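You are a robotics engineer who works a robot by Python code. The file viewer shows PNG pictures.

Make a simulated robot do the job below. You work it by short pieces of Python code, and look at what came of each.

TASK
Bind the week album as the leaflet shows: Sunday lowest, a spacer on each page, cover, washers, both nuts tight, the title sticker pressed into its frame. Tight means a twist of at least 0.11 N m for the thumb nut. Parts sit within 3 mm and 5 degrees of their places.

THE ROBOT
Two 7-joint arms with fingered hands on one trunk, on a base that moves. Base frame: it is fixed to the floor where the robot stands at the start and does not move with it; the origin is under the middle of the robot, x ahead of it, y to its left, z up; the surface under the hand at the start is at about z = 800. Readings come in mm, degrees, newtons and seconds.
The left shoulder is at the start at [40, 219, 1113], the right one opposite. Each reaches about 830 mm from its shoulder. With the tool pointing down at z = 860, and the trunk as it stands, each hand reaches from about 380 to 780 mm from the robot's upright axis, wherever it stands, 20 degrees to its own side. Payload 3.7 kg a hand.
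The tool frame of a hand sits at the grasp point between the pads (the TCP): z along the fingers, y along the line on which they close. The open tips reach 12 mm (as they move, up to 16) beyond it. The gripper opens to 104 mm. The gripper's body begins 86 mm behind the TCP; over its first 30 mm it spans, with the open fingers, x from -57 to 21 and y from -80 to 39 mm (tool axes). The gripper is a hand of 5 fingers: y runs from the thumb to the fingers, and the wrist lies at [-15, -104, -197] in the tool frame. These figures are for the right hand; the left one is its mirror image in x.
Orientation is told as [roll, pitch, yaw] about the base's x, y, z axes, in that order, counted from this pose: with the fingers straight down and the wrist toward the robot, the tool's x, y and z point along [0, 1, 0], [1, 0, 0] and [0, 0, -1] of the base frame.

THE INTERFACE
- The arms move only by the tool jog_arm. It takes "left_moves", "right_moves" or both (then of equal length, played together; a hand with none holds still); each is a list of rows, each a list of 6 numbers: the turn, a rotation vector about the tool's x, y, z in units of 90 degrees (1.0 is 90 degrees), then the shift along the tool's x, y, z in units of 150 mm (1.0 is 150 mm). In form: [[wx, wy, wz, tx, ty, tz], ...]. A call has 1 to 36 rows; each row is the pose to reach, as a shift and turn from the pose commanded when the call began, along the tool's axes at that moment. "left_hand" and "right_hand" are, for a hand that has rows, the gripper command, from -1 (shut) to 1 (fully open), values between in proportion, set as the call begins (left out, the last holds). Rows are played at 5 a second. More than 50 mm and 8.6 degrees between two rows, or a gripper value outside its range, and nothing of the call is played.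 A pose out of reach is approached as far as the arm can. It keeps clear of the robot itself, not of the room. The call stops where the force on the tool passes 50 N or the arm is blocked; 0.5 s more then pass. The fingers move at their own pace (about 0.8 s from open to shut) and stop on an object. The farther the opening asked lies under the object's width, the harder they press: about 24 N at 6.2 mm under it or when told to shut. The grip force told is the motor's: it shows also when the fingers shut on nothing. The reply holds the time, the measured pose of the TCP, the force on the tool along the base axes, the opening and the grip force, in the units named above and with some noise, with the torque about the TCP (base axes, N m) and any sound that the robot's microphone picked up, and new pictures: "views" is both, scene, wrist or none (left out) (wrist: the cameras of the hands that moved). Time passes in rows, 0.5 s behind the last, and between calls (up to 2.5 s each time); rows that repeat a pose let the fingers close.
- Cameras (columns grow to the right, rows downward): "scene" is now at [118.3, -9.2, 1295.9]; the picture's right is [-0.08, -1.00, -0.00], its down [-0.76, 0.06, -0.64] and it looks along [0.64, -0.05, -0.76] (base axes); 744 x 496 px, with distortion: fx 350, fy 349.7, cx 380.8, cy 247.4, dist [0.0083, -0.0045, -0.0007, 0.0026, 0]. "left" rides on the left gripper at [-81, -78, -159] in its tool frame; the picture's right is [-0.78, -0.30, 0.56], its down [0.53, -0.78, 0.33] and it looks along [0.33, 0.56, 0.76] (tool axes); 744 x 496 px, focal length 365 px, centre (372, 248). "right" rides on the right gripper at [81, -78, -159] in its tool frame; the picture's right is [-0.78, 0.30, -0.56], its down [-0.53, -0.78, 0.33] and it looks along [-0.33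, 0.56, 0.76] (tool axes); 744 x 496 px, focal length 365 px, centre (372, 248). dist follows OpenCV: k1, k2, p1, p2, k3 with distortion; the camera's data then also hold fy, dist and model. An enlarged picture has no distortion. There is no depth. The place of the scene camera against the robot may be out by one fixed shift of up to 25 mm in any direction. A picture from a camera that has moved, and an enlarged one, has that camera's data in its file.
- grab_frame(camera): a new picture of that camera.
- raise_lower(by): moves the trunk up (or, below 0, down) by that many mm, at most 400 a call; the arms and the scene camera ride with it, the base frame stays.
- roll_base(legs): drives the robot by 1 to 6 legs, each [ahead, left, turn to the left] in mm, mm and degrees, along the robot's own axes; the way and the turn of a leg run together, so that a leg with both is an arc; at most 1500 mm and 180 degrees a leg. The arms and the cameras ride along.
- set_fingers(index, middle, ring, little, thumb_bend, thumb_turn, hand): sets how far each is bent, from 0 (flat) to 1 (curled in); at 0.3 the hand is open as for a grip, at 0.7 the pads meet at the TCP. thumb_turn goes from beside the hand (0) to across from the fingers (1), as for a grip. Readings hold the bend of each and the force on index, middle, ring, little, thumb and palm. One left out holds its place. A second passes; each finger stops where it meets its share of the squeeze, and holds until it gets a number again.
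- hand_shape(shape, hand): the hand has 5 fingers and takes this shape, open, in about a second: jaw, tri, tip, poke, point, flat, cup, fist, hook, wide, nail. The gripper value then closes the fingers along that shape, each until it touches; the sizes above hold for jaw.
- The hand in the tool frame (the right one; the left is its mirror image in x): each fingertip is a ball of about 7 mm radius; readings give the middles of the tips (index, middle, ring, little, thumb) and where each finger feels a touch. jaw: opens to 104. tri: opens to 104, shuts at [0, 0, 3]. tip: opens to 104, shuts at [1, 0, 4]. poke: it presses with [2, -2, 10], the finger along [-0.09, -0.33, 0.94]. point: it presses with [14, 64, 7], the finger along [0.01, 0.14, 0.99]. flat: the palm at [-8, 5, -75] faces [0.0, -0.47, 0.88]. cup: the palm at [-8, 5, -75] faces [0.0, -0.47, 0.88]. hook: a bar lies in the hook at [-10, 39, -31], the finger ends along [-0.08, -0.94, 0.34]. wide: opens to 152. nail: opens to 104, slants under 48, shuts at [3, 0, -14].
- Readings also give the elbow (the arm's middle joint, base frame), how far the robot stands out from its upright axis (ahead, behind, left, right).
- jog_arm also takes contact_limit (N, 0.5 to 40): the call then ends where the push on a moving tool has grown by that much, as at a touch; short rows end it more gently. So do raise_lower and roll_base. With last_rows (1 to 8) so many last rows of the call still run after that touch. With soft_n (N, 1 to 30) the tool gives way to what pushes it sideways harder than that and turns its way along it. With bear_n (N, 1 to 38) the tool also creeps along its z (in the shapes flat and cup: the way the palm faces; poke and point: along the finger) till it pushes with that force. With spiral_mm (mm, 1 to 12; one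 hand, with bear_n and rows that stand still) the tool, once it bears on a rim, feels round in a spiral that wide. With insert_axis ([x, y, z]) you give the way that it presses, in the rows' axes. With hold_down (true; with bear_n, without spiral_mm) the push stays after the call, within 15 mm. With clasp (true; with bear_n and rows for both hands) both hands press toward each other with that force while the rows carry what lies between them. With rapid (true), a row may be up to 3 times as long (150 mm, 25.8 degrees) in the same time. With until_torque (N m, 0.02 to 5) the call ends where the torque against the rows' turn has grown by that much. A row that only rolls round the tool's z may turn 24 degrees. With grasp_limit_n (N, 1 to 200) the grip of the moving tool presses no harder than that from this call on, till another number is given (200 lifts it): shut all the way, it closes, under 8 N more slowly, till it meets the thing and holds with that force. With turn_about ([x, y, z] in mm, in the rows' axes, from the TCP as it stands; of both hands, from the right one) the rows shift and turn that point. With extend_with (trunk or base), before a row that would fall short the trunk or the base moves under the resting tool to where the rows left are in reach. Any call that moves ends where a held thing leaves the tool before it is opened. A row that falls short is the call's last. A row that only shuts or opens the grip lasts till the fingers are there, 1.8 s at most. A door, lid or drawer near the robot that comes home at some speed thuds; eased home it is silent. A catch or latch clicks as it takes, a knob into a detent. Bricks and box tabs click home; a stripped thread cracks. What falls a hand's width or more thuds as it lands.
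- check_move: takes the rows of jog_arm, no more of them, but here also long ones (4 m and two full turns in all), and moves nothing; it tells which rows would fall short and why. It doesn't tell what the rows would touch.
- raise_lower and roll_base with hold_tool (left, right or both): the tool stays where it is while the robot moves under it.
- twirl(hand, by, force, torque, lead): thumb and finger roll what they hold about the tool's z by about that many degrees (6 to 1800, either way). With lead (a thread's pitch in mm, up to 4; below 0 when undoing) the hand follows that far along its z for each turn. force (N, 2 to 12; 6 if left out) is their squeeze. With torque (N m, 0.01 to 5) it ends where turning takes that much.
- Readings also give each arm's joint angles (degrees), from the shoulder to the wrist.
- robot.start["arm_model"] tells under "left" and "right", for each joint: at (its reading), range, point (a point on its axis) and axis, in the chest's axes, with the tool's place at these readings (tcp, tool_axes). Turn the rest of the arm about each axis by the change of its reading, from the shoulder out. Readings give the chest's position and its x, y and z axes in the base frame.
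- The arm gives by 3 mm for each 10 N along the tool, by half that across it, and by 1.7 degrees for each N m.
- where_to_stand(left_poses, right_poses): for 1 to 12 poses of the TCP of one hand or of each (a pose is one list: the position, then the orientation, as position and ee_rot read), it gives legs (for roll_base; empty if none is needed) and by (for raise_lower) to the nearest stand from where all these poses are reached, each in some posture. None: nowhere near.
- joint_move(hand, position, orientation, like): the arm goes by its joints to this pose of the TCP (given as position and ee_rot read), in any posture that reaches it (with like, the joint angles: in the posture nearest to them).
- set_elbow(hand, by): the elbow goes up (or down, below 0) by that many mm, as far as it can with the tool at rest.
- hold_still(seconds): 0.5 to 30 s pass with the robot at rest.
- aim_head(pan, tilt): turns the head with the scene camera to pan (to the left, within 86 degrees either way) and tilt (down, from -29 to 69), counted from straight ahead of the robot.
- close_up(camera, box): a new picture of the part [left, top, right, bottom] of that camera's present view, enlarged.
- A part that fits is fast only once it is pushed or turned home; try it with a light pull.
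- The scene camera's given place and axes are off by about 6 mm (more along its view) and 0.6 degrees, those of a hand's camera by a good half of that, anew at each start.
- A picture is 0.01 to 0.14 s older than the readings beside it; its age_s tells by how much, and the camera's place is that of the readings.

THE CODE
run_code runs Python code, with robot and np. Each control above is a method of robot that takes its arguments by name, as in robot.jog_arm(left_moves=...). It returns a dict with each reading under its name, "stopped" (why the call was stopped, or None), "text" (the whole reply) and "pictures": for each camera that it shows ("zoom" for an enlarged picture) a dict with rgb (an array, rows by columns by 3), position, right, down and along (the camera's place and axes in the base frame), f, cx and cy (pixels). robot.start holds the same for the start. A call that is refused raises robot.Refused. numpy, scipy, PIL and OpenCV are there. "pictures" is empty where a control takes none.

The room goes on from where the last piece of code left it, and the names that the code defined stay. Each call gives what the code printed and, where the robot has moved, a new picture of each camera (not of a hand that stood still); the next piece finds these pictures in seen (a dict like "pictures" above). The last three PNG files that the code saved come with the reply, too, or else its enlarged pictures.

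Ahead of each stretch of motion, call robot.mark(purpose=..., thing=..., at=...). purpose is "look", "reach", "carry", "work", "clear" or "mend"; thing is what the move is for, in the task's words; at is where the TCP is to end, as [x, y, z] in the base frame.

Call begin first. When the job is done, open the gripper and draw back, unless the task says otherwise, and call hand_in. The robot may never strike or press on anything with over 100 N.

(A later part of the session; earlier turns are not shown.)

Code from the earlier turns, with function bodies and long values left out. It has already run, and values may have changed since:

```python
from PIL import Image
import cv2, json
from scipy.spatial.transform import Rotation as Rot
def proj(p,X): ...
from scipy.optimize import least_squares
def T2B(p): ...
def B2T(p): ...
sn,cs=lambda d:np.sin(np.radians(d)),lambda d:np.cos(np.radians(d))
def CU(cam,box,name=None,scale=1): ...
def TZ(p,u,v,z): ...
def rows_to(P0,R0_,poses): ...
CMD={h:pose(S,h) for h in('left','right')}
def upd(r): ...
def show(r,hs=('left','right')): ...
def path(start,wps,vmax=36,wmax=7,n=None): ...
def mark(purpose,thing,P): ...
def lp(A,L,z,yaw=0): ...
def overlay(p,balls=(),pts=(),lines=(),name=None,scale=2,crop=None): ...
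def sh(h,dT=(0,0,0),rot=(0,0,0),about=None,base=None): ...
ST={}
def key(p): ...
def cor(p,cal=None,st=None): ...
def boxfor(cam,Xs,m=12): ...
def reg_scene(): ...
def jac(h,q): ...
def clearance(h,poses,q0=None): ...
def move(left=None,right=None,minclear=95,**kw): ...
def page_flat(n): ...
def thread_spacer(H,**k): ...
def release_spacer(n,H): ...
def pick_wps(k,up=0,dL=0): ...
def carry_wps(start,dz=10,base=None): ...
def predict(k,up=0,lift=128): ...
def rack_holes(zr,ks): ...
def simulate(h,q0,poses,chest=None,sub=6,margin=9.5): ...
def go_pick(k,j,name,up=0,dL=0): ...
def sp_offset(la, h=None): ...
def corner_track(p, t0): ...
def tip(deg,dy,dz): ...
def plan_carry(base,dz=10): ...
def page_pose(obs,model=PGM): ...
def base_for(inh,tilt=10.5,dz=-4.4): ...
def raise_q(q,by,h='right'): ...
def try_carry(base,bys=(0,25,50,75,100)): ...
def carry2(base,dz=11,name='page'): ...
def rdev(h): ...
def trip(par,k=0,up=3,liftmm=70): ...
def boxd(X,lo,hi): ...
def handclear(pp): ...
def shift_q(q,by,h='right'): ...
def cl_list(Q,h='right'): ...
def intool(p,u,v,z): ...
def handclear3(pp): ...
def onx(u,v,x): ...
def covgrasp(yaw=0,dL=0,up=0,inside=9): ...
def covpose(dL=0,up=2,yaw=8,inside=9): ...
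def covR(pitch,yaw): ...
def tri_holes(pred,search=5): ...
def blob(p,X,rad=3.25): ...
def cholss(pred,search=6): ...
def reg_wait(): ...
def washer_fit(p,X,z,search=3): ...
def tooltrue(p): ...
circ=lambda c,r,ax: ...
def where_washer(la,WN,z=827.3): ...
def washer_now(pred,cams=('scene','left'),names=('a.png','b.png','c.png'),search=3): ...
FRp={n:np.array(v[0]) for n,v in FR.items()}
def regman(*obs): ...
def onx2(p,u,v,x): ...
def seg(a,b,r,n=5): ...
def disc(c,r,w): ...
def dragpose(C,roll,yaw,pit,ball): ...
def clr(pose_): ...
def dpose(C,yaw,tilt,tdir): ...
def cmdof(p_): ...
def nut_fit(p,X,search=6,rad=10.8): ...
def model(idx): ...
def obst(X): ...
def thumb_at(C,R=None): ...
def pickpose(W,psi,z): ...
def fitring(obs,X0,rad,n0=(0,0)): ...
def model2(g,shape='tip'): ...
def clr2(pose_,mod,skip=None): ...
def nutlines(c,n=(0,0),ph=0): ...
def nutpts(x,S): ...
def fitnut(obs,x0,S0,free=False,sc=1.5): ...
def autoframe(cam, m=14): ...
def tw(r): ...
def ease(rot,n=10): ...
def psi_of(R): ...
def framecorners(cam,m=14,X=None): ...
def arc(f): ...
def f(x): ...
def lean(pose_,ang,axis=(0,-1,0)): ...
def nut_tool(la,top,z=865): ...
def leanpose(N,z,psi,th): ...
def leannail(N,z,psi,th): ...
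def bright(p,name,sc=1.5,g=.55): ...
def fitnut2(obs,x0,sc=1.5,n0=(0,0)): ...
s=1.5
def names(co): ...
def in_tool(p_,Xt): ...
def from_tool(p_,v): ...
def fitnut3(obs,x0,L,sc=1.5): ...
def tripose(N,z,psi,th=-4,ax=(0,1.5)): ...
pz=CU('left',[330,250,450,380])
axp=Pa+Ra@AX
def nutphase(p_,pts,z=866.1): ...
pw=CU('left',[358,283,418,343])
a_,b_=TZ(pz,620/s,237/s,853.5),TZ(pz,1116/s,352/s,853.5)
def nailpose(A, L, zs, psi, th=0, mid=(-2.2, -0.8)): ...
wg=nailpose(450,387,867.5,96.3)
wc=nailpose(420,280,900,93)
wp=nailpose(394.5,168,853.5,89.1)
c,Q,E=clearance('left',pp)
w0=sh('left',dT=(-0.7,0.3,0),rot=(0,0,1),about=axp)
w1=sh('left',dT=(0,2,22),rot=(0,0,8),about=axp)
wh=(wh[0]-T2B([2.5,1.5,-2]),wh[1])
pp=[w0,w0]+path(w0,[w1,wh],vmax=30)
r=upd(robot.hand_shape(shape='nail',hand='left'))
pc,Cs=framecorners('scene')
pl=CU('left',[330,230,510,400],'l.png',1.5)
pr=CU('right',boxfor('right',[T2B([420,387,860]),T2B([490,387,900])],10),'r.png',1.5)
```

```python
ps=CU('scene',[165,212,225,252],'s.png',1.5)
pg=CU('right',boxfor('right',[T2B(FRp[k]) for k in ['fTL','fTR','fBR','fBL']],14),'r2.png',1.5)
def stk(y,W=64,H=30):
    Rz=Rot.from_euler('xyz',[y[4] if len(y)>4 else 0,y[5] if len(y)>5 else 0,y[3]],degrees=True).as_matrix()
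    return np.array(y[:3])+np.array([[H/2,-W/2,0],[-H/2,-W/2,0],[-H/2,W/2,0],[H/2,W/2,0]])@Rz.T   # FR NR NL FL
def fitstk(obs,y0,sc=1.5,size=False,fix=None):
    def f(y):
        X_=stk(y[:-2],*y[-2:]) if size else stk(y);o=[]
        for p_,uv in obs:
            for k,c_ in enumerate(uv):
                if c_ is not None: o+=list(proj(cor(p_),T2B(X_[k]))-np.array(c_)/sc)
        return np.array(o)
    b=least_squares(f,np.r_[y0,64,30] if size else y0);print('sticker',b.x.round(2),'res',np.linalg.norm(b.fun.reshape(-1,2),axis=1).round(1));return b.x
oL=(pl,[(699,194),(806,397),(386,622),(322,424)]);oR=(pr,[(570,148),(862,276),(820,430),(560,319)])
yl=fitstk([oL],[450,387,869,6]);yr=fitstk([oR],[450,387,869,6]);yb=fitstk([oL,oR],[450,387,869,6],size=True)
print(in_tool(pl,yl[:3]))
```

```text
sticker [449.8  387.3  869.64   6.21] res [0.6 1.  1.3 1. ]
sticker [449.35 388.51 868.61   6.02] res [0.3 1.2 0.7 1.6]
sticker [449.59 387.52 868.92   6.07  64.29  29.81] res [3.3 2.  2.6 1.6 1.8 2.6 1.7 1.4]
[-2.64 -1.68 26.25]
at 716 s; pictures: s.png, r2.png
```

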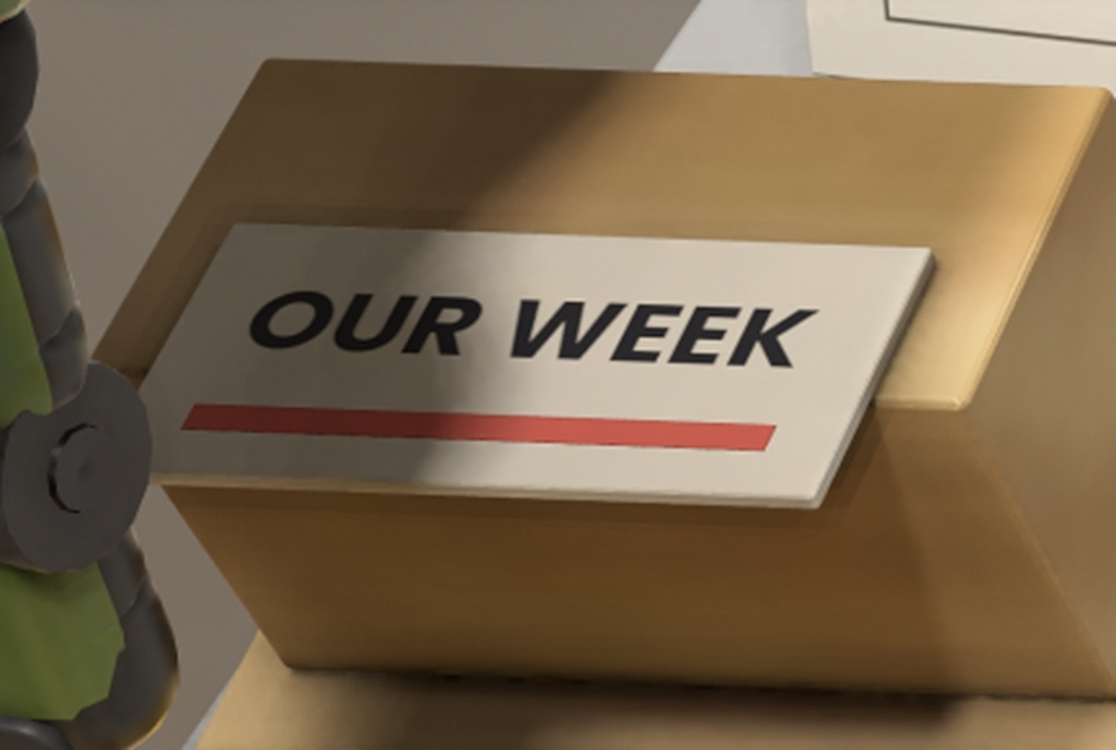

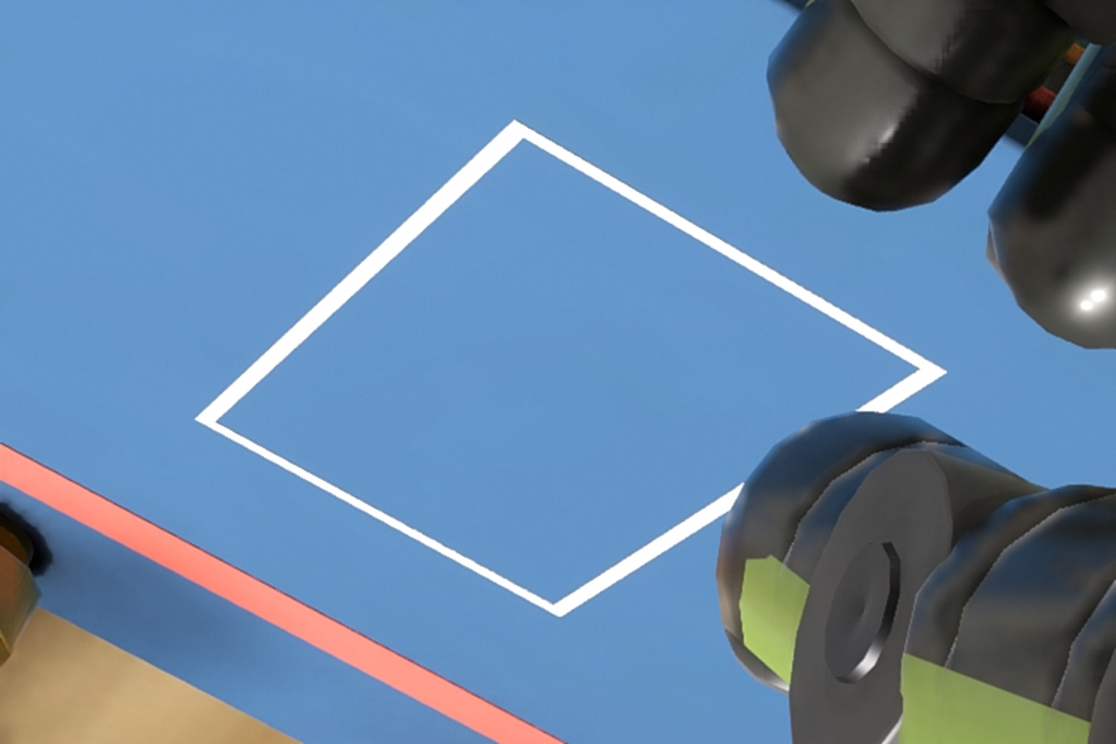

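```python
st_t=in_tool(pl,yl[:3]);Pa,Ra=CMD['left']
want=np.array([-2.3,-2.0,-8.5-1.5+4.0])
Rn=Ra@Rot.from_rotvec(np.radians([-0.5,0,0])).as_matrix()
Rn=Rot.from_rotvec(np.radians([0,0,0.2])).as_matrix()@Rn
w=(Pa+Ra@st_t-Rn@want,Rn);print(B2T(w[0]-Pa))
mark('reach','title sticker',w[0])
pp=[(Pa+(w[0]-Pa)*u,Rn) for u in(.04,.13,.26,.41,.57,.73,.87,.96,1)]
r=move(left=pp,raw=True,lg=38,contact_limit=2)
pl=CU('left',[310,230,480,400],'l.png',1.5)
pr=CU('right',boxfor('right',[T2B([415,387,860]),T2B([485,387,885])],6));bright(pr,'r.png',g=.7)
ps=CU('scene',[160,200,230,255],'s.png',1.5)
```

```text
[  0.4   -0.29 -32.24]
t 718.4 stopped None chest [1.4, 1.1, 1111.6]
left T [454.22 390.59 864.7 ] err [ 5.76  3.1  -1.56] [-0.07 -0.31 -0.5 ] F [ 0.12 -0.49  0.8 ] M [-0.02  0.   -0.01] gap 37.2 gf 0.2 [0.0, 0.0, 0.0, 0.1, 0.0, 0.0]
   q [82.6, 62.0, -90.2, 106.2, 58.3, -55.5, 46.2] elb [  82.  524. 1090.] tips [[-1.9, 25.4, -13.8], [9.2, -2.9, -47.0], [24.7, -7.3, -54.5], [38.1, -8.1, -60.3], [-1.2, -26.6, -14.9]]
at 718 s; pictures: scene, left, l.png, r.png, s.png
```

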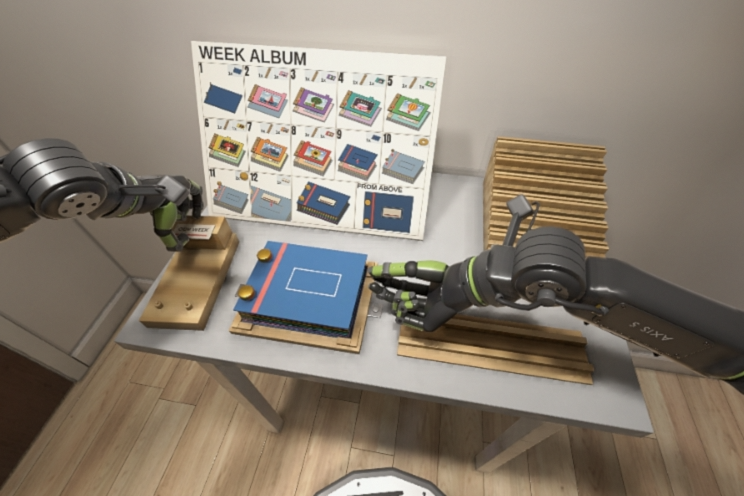

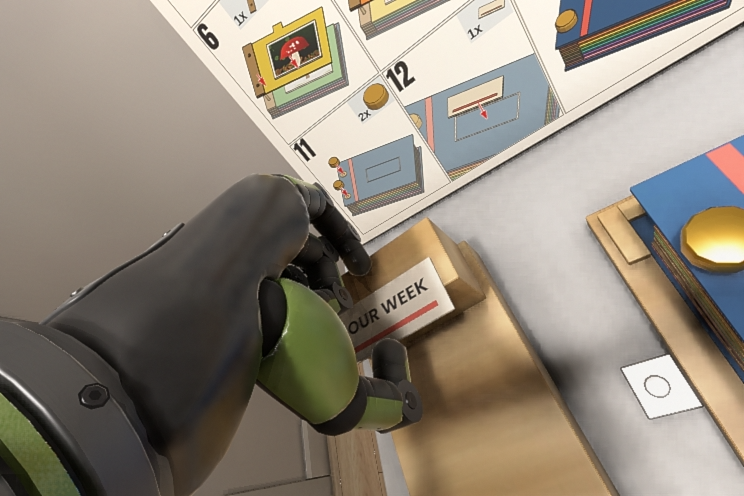

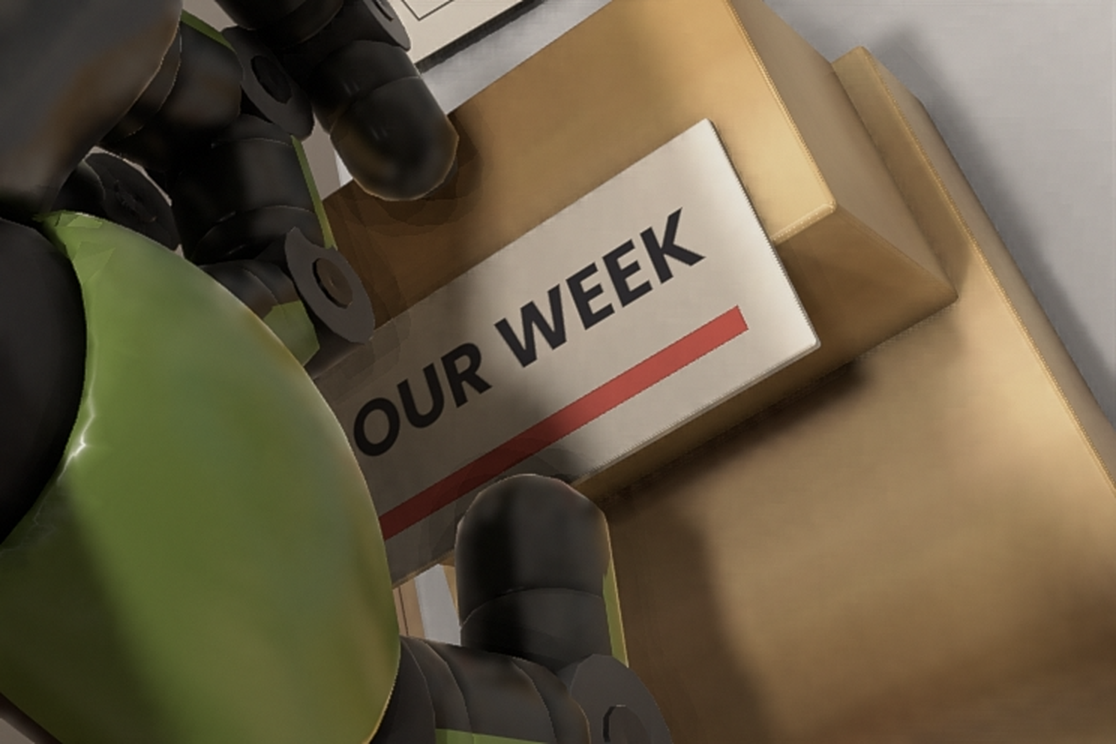

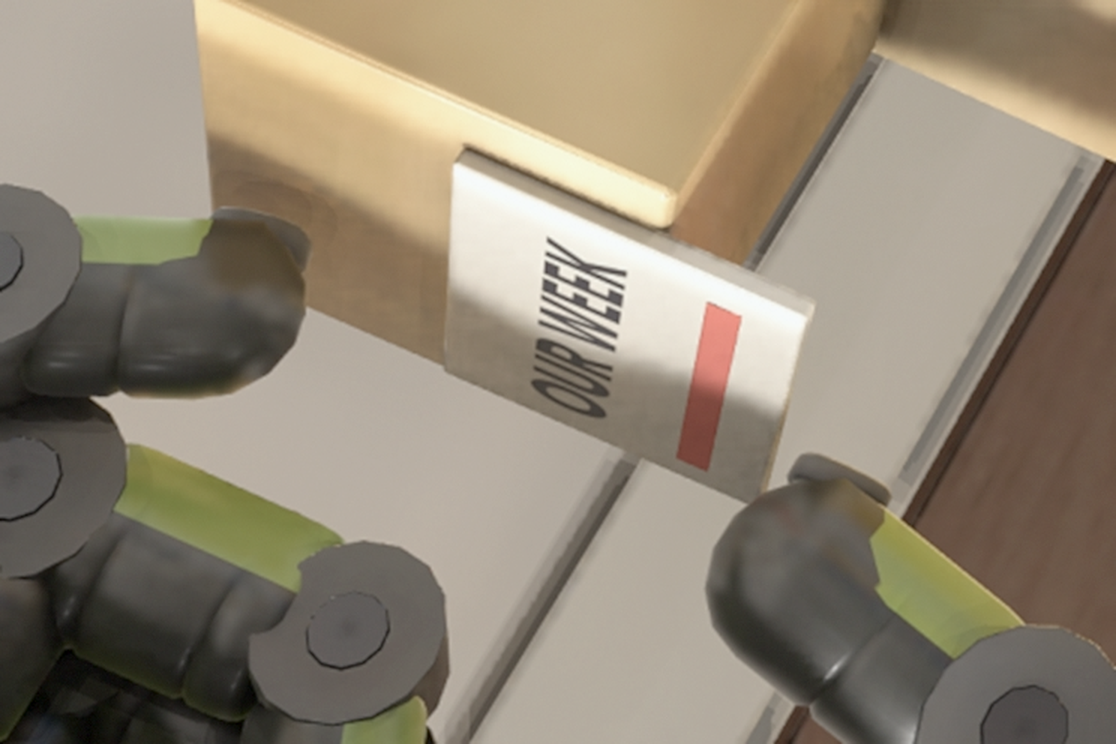

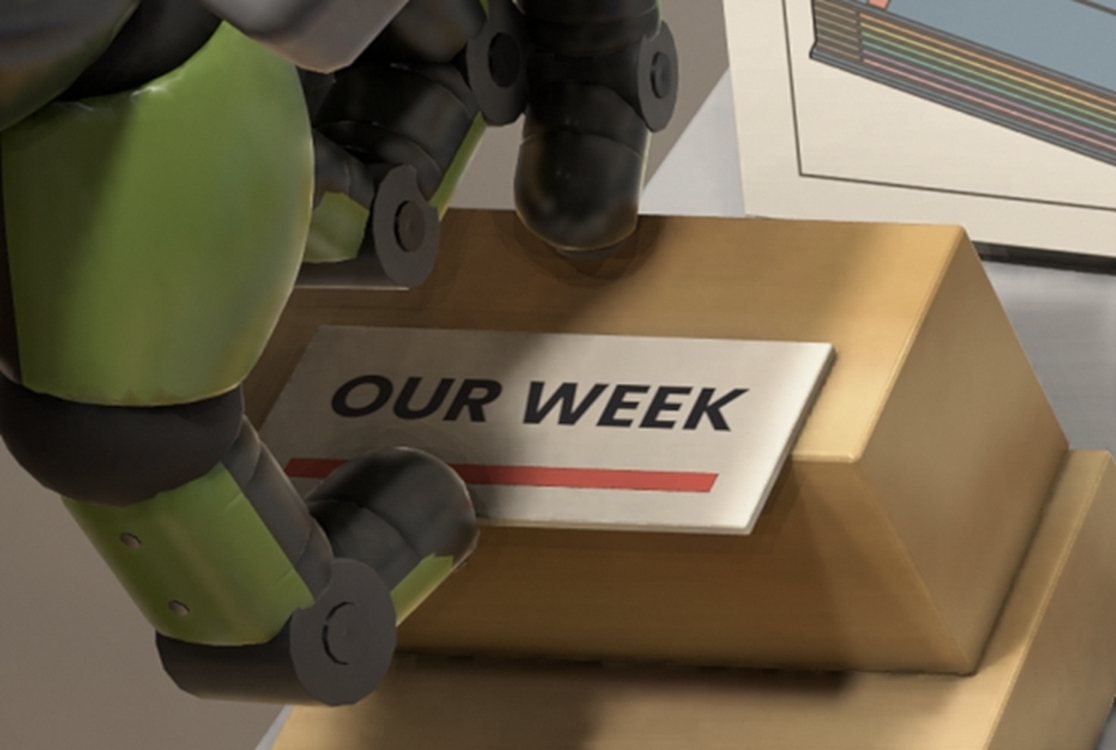

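```python
FRs=stk([449.6,387.5,869.0,6.1])
regman((pr,FRs[0],455/s,163/s),(pr,FRs[1],810/s,317/s),(pr,FRs[3],444/s,367/s),(pr,FRs[2],760/s,503/s))
def sideview(p_,c,yaw,name,W=45,z0=-12,z1=25,k=12,g=.7,lines=()):
    u=np.array([cs(yaw),sn(yaw),0]);xs=np.arange(-W,W,1/k);zs=np.arange(z1,z0,-1/k)
    X_=np.array(c)+xs[None,:,None]*u+zs[:,None,None]*np.array([0,0,1.])
    uv=proj(cor(p_),T2B(X_.reshape(-1,3))).reshape(len(zs),len(xs),2).astype(np.float32)-.5
    im=cv2.remap(p_['rgb'],uv[...,0],uv[...,1],cv2.INTER_CUBIC);im=(255*(im/255.)**g).astype(np.uint8).copy()
    for t in range(-40,41,5): cv2.line(im,(int((t+W)*k),0),(int((t+W)*k),14 if t else 40),(255,0,255),1)
    for t in range(-10,25,5): cv2.line(im,(0,int((z1-t)*k)),(14 if t else 40,int((z1-t)*k)),(255,0,255),1)
    for a_,b_ in lines: cv2.line(im,(int((a_[0]+W)*k),int((z1-a_[1])*k)),(int((b_[0]+W)*k),int((z1-b_[1])*k)),(0,160,0),1)
    Image.fromarray(im).save(name)
sideview(pr,[449.6,387.5,867.5],6.1,'r.png',lines=[((-45,0),(45,0)),((-15,1.5),(15,1.5)),((-15,0),(-15,1.5)),((15,0),(15,1.5))])
oL=(pl,[(709,119),(819,342),None,None])
regman((pl,FRs[0],709/s,119/s),(pl,FRs[1],819/s,342/s))
print(in_tool(pl,[449.6,387.5,869.0]))
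overlay(pl,lines=[T2B(np.r_[FRs,FRs[:1]])],name='l.png',scale=1.5);
```

```text
right reg [-1.14 -0.23 -0.25 -0.15  0.18  0.21] [0.6 0.7 0.4 0.3]
left reg [-0.8   0.11 -0.6   0.07 -0.03  0.14] [0.5 0.5]
[-3.31 -1.99 -4.65]
at 718 s; pictures: r.png, l.png
```

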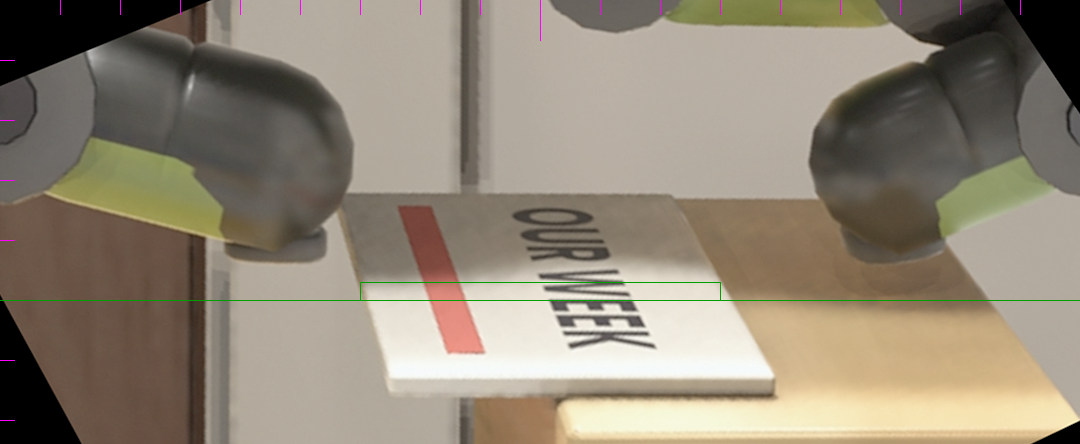

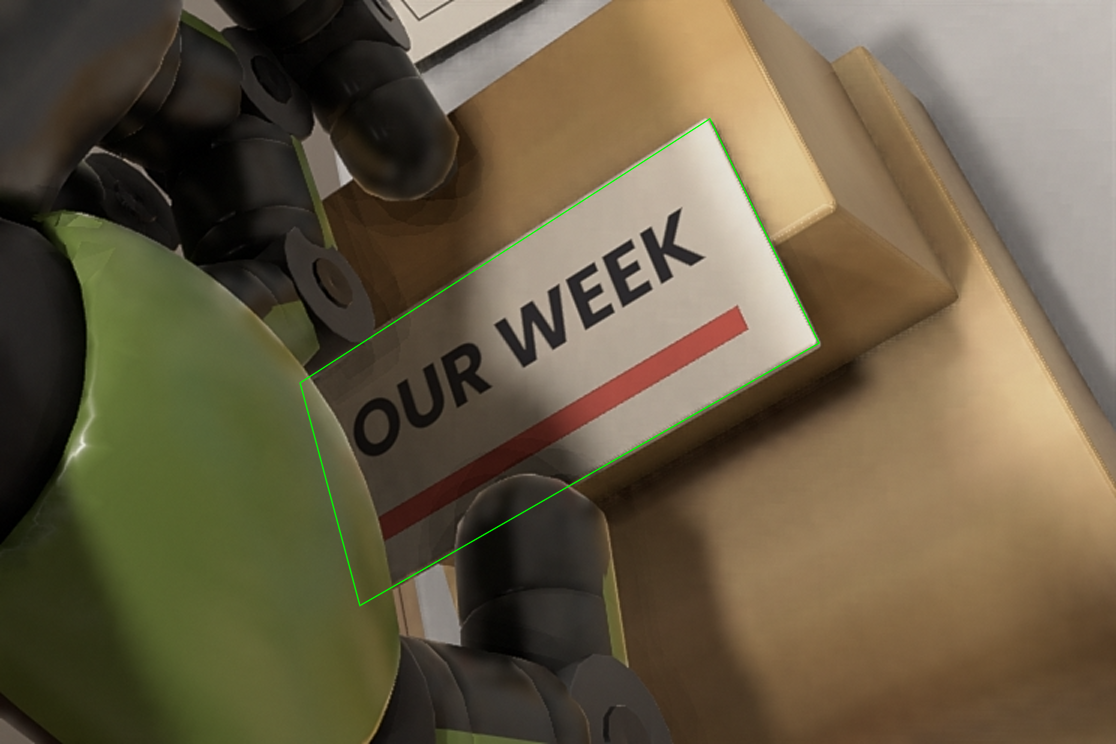

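```python
Pa,Ra=CMD['left']
Rn=Ra@Rot.from_rotvec(np.radians([-0.4,0,0])).as_matrix()
nm=np.array([-2,0,-8.5])
w=(Pa+Ra@(nm+[-1.0,-1.3,2.0])-Rn@nm,Rn)
mark('reach','title sticker',w[0]-[0,0,2.5])
r=move(left=[w]*5,raw=True,bear_n=3)
print(r['left_mean force'])
def look_pinch():
    global pl,pr
    pl=CU('left',[310,230,480,400],'l.png',1.5)
    pr=CU('right',boxfor('right',[T2B([415,387,860]),T2B([485,387,885])],6));bright(pr,'r0.png',g=.7)
look_pinch()
regman((pr,FRs[0],455/s,163/s),(pr,FRs[1],810/s,317/s),(pr,FRs[3],444/s,367/s),(pr,FRs[2],760/s,503/s))
LN=[((-45,0),(45,0)),((-15,1.5),(15,1.5)),((-15,0),(-15,1.5)),((15,0),(15,1.5))]
sideview(pr,[449.6,387.5,867.5],6.1,'r.png',lines=LN)
```

```text
t 719.5 stopped None chest [1.1, 1.2, 1111.6]
left T [452.45 387.69 859.2 ] err [0. 0. 0.] [0. 0. 0.] F [-0.16  1.09  2.3 ] M [-0.02 -0.05  0.02] gap 37.8 gf 0.0 [2.7, 0.0, 0.1, 0.0, 0.0, 0.1]
   q [81.7, 62.2, -90.3, 106.8, 56.6, -54.7, 47.5] elb [  84.  524. 1086.] tips [[-1.9, 25.4, -13.8], [9.2, -2.9, -47.0], [24.7, -7.3, -54.5], [38.1, -8.1, -60.3], [-1.2, -26.6, -14.9]]
  >> left_touch: [[-4.6, 21.9, -7.3], -, -, -, -]
STOP: None
[0.35, 0.44, 1.73]
right reg [-1.19 -0.3  -0.29 -0.15  0.18  0.22] [0.6 0.7 0.4 0.3]
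at 720 s; pictures: scene, left, l.png, r0.png, r.png
```

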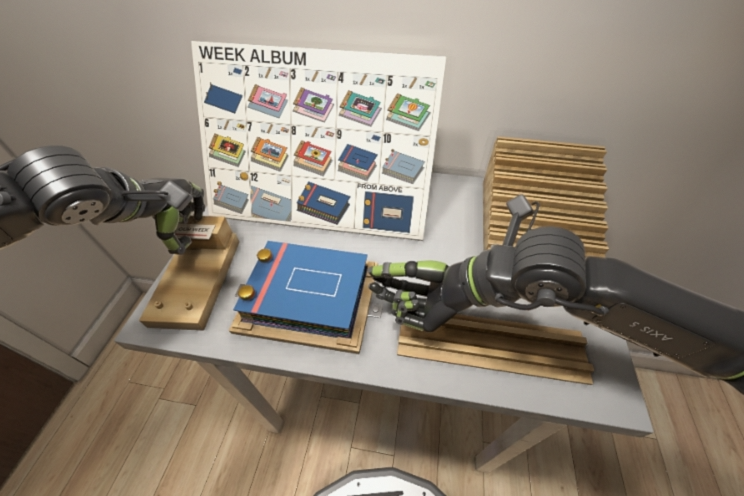

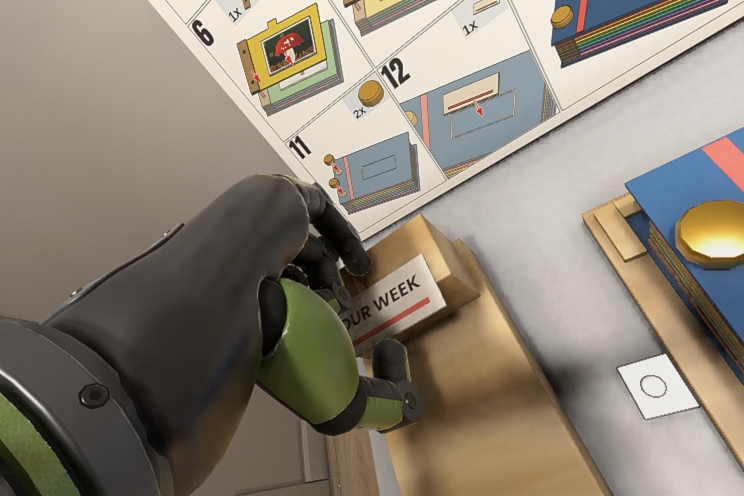

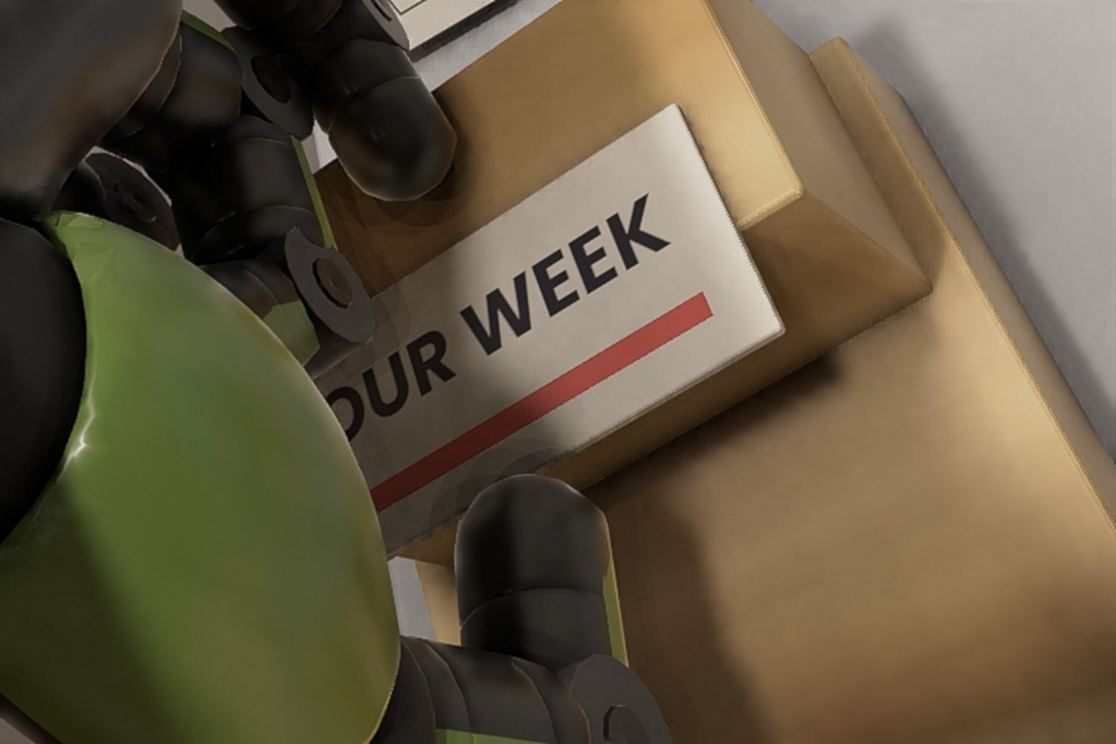

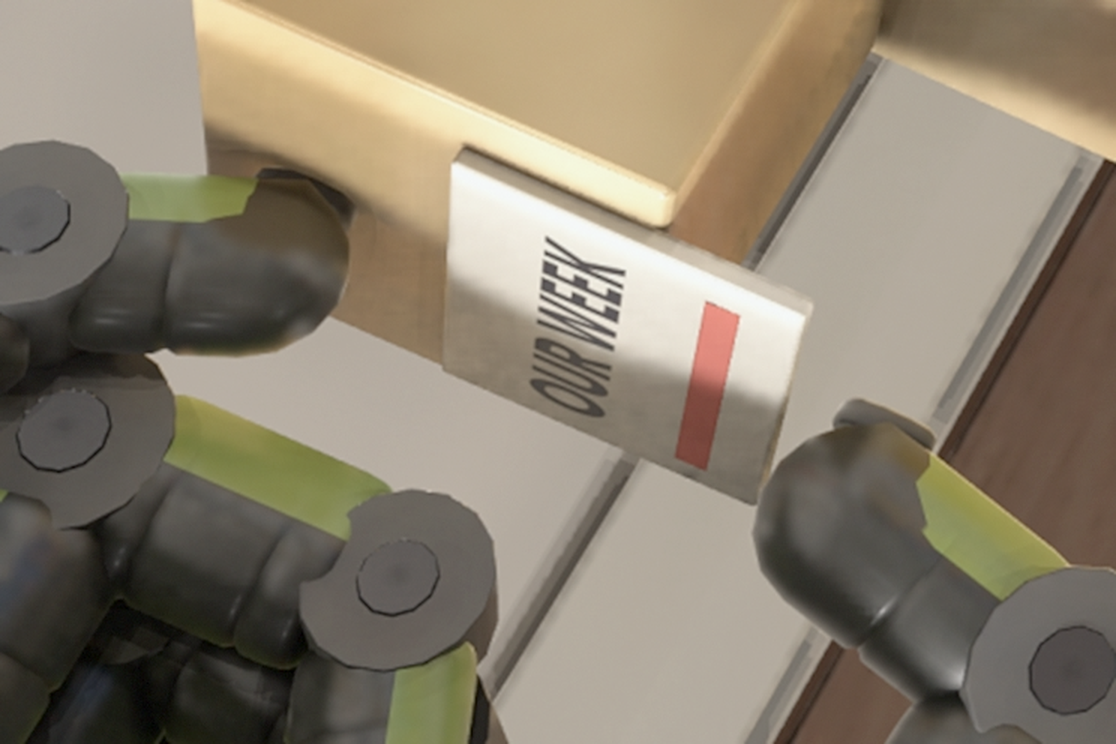

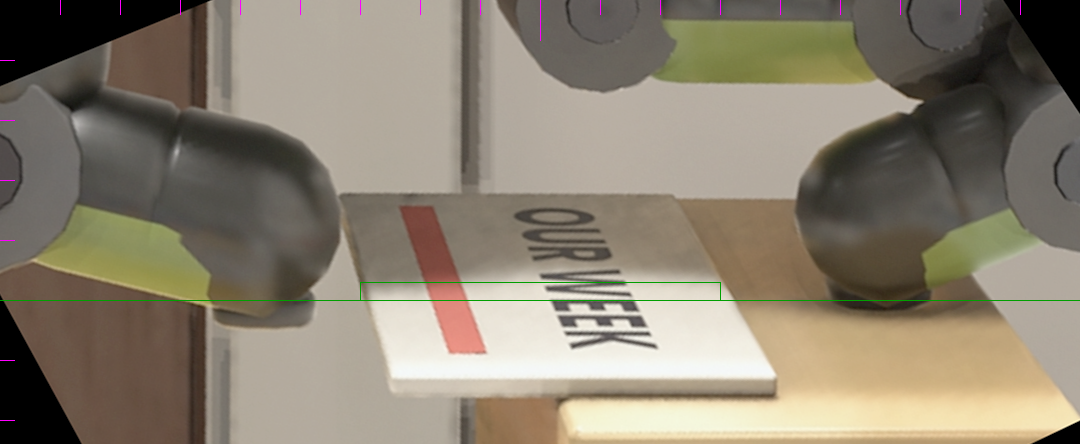

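```python
mark('reach','title sticker',CMD['left'][0])
r=move(left=[CMD['left']]*5,raw=True,lg=0,grasp_limit_n=5,bear_n=2.5)
print(r['left_mean force'])
look_pinch()
ST[key(pr)]=list(ST.values())[-1] if key(pr) not in ST else ST[key(pr)]
sideview(pr,[449.6,387.5,867.5],6.1,'r.png',lines=LN)
```

```text
t 721.9 stopped None chest [0.9, 1.0, 1111.6]
left T [451.49 388.28 860.1 ] err [0. 0. 0.] [0. 0. 0.] F [-0.92 -0.02  1.7 ] M [-0.   -0.02 -0.02] gap 24.2 gf 4.9 [5.2, 0.0, 0.0, 0.1, 9.9, 0.0]
   q [81.8, 62.2, -90.2, 106.7, 57.0, -54.9, 47.1] elb [  84.  524. 1086.] tips [[-3.0, 17.0, -14.0], [9.1, -3.2, -55.9], [24.7, -5.9, -63.8], [36.2, -7.0, -68.8], [-2.9, -22.8, -14.9]]
  >> left_touch: [[0.7, 12.3, -7.9], -, -, -, [-3.5, -17.9, -8.6]]
STOP: None
[-1.61, 0.29, 3.0]
at 722 s; pictures: scene, left, l.png, r0.png, r.png
```

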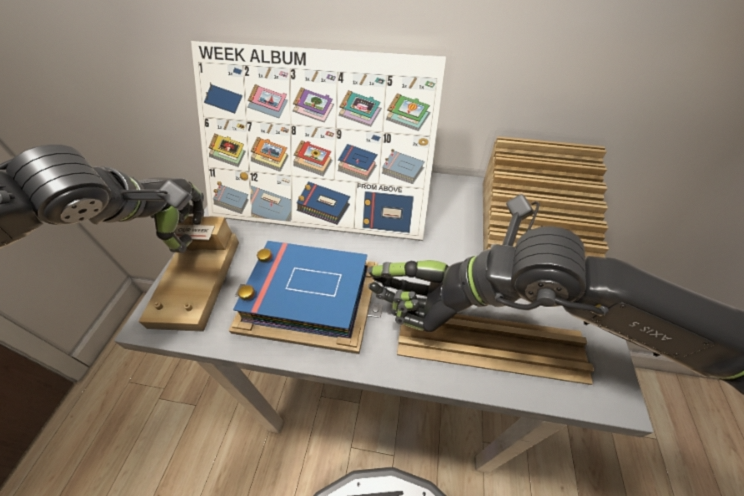

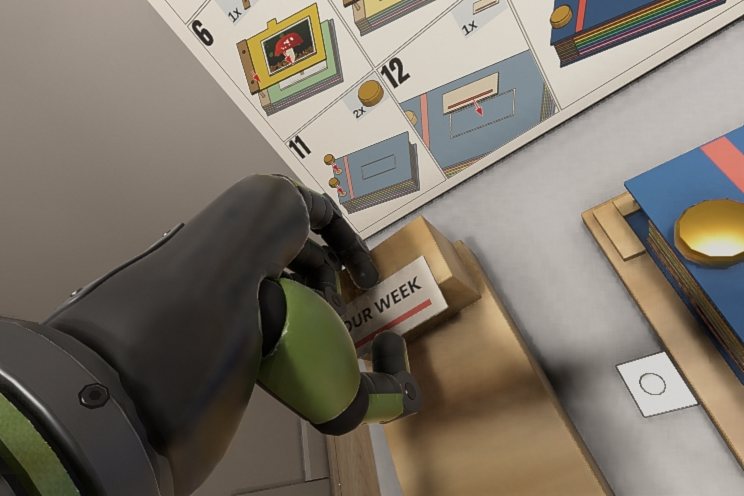

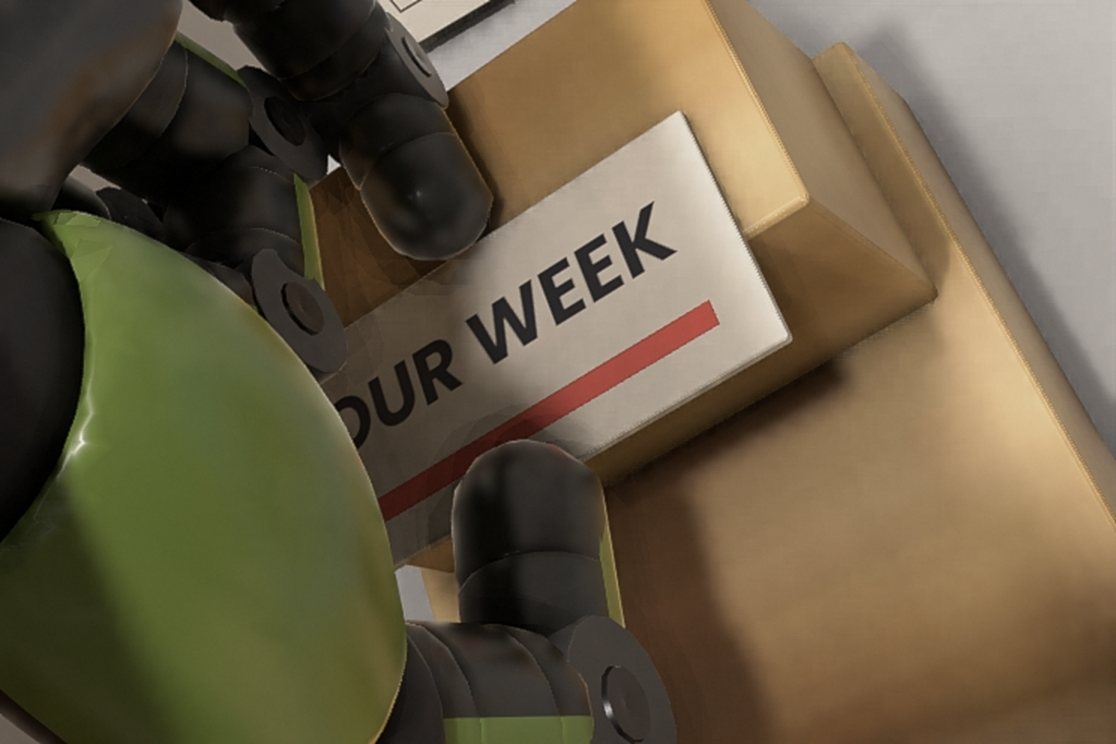

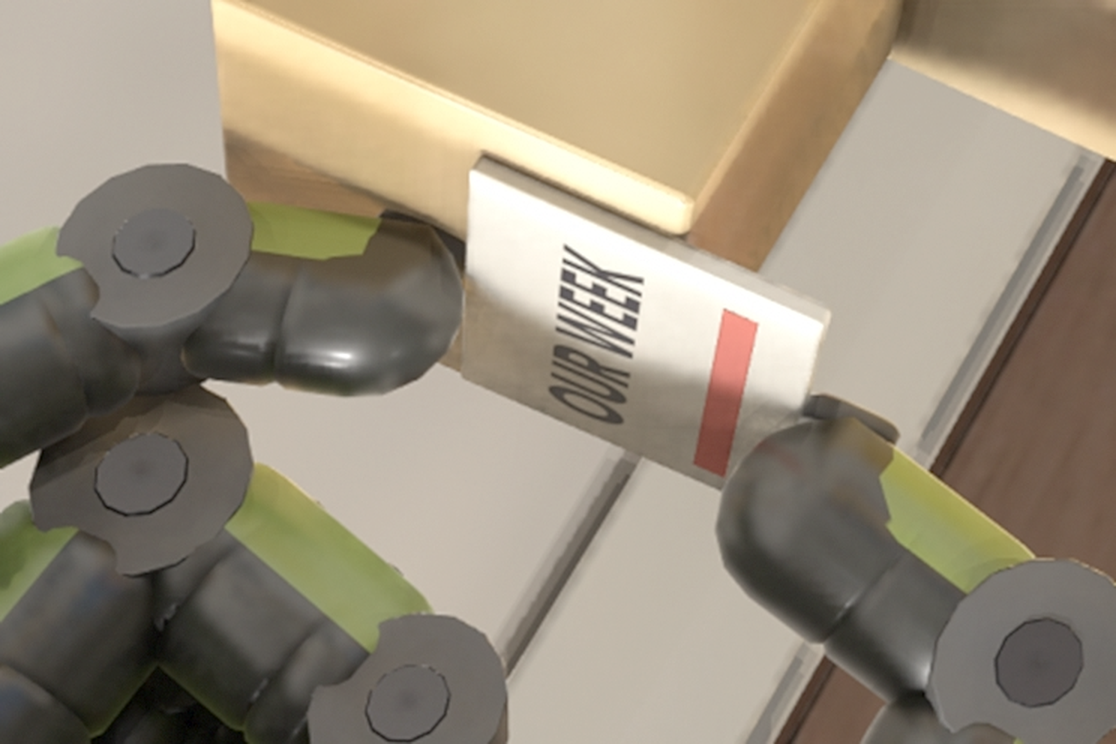

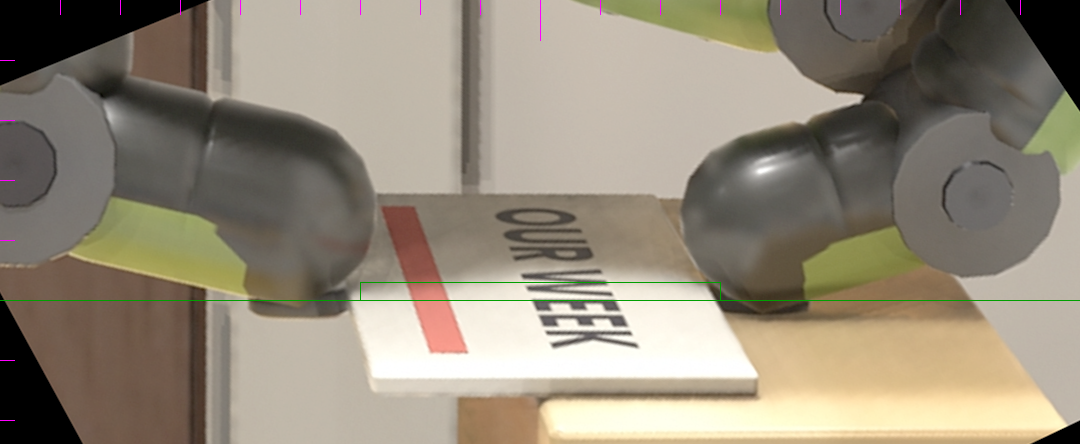

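```python
ws=[sh('left',dT=(0,0,d)) for d in(0.8,1.8,3,4.5,6.5,8.5)]
mark('carry','title sticker',ws[-1][0])
r=move(left=ws,raw=True,contact_limit=6)
look_pinch()
if key(pr) not in ST: ST[key(pr)]=[v for k,v in ST.items() if k[0]=='right'][-1]
sideview(pr,[449.6,387.5,867.5],6.1,'r.png',lines=LN)
```

```text
t 723.4 stopped None chest [1.3, 1.1, 1111.6]
left T [452.38 387.98 868.8 ] err [ 4.4  1.  -0.7] [-0.25 -0.22 -0.32] F [-0.03 -0.73 -0.2 ] M [0.01 0.02 0.02] gap 23.4 gf 5.3 [3.8, 0.0, 0.0, 0.1, 3.8, 0.0]
   q [82.6, 62.3, -89.7, 107.0, 58.0, -56.0, 46.6] elb [  82.  526. 1092.] tips [[-3.5, 16.2, -13.2], [8.4, -1.7, -57.1], [25.1, -6.3, -63.8], [36.8, -5.9, -68.7], [-2.9, -22.8, -14.9]]
  >> left_touch: [[0.4, 11.1, -8.4], -, -, -, [-4.8, -18.2, -8.4]]
at 723 s; pictures: scene, left, l.png, r0.png, r.png
```

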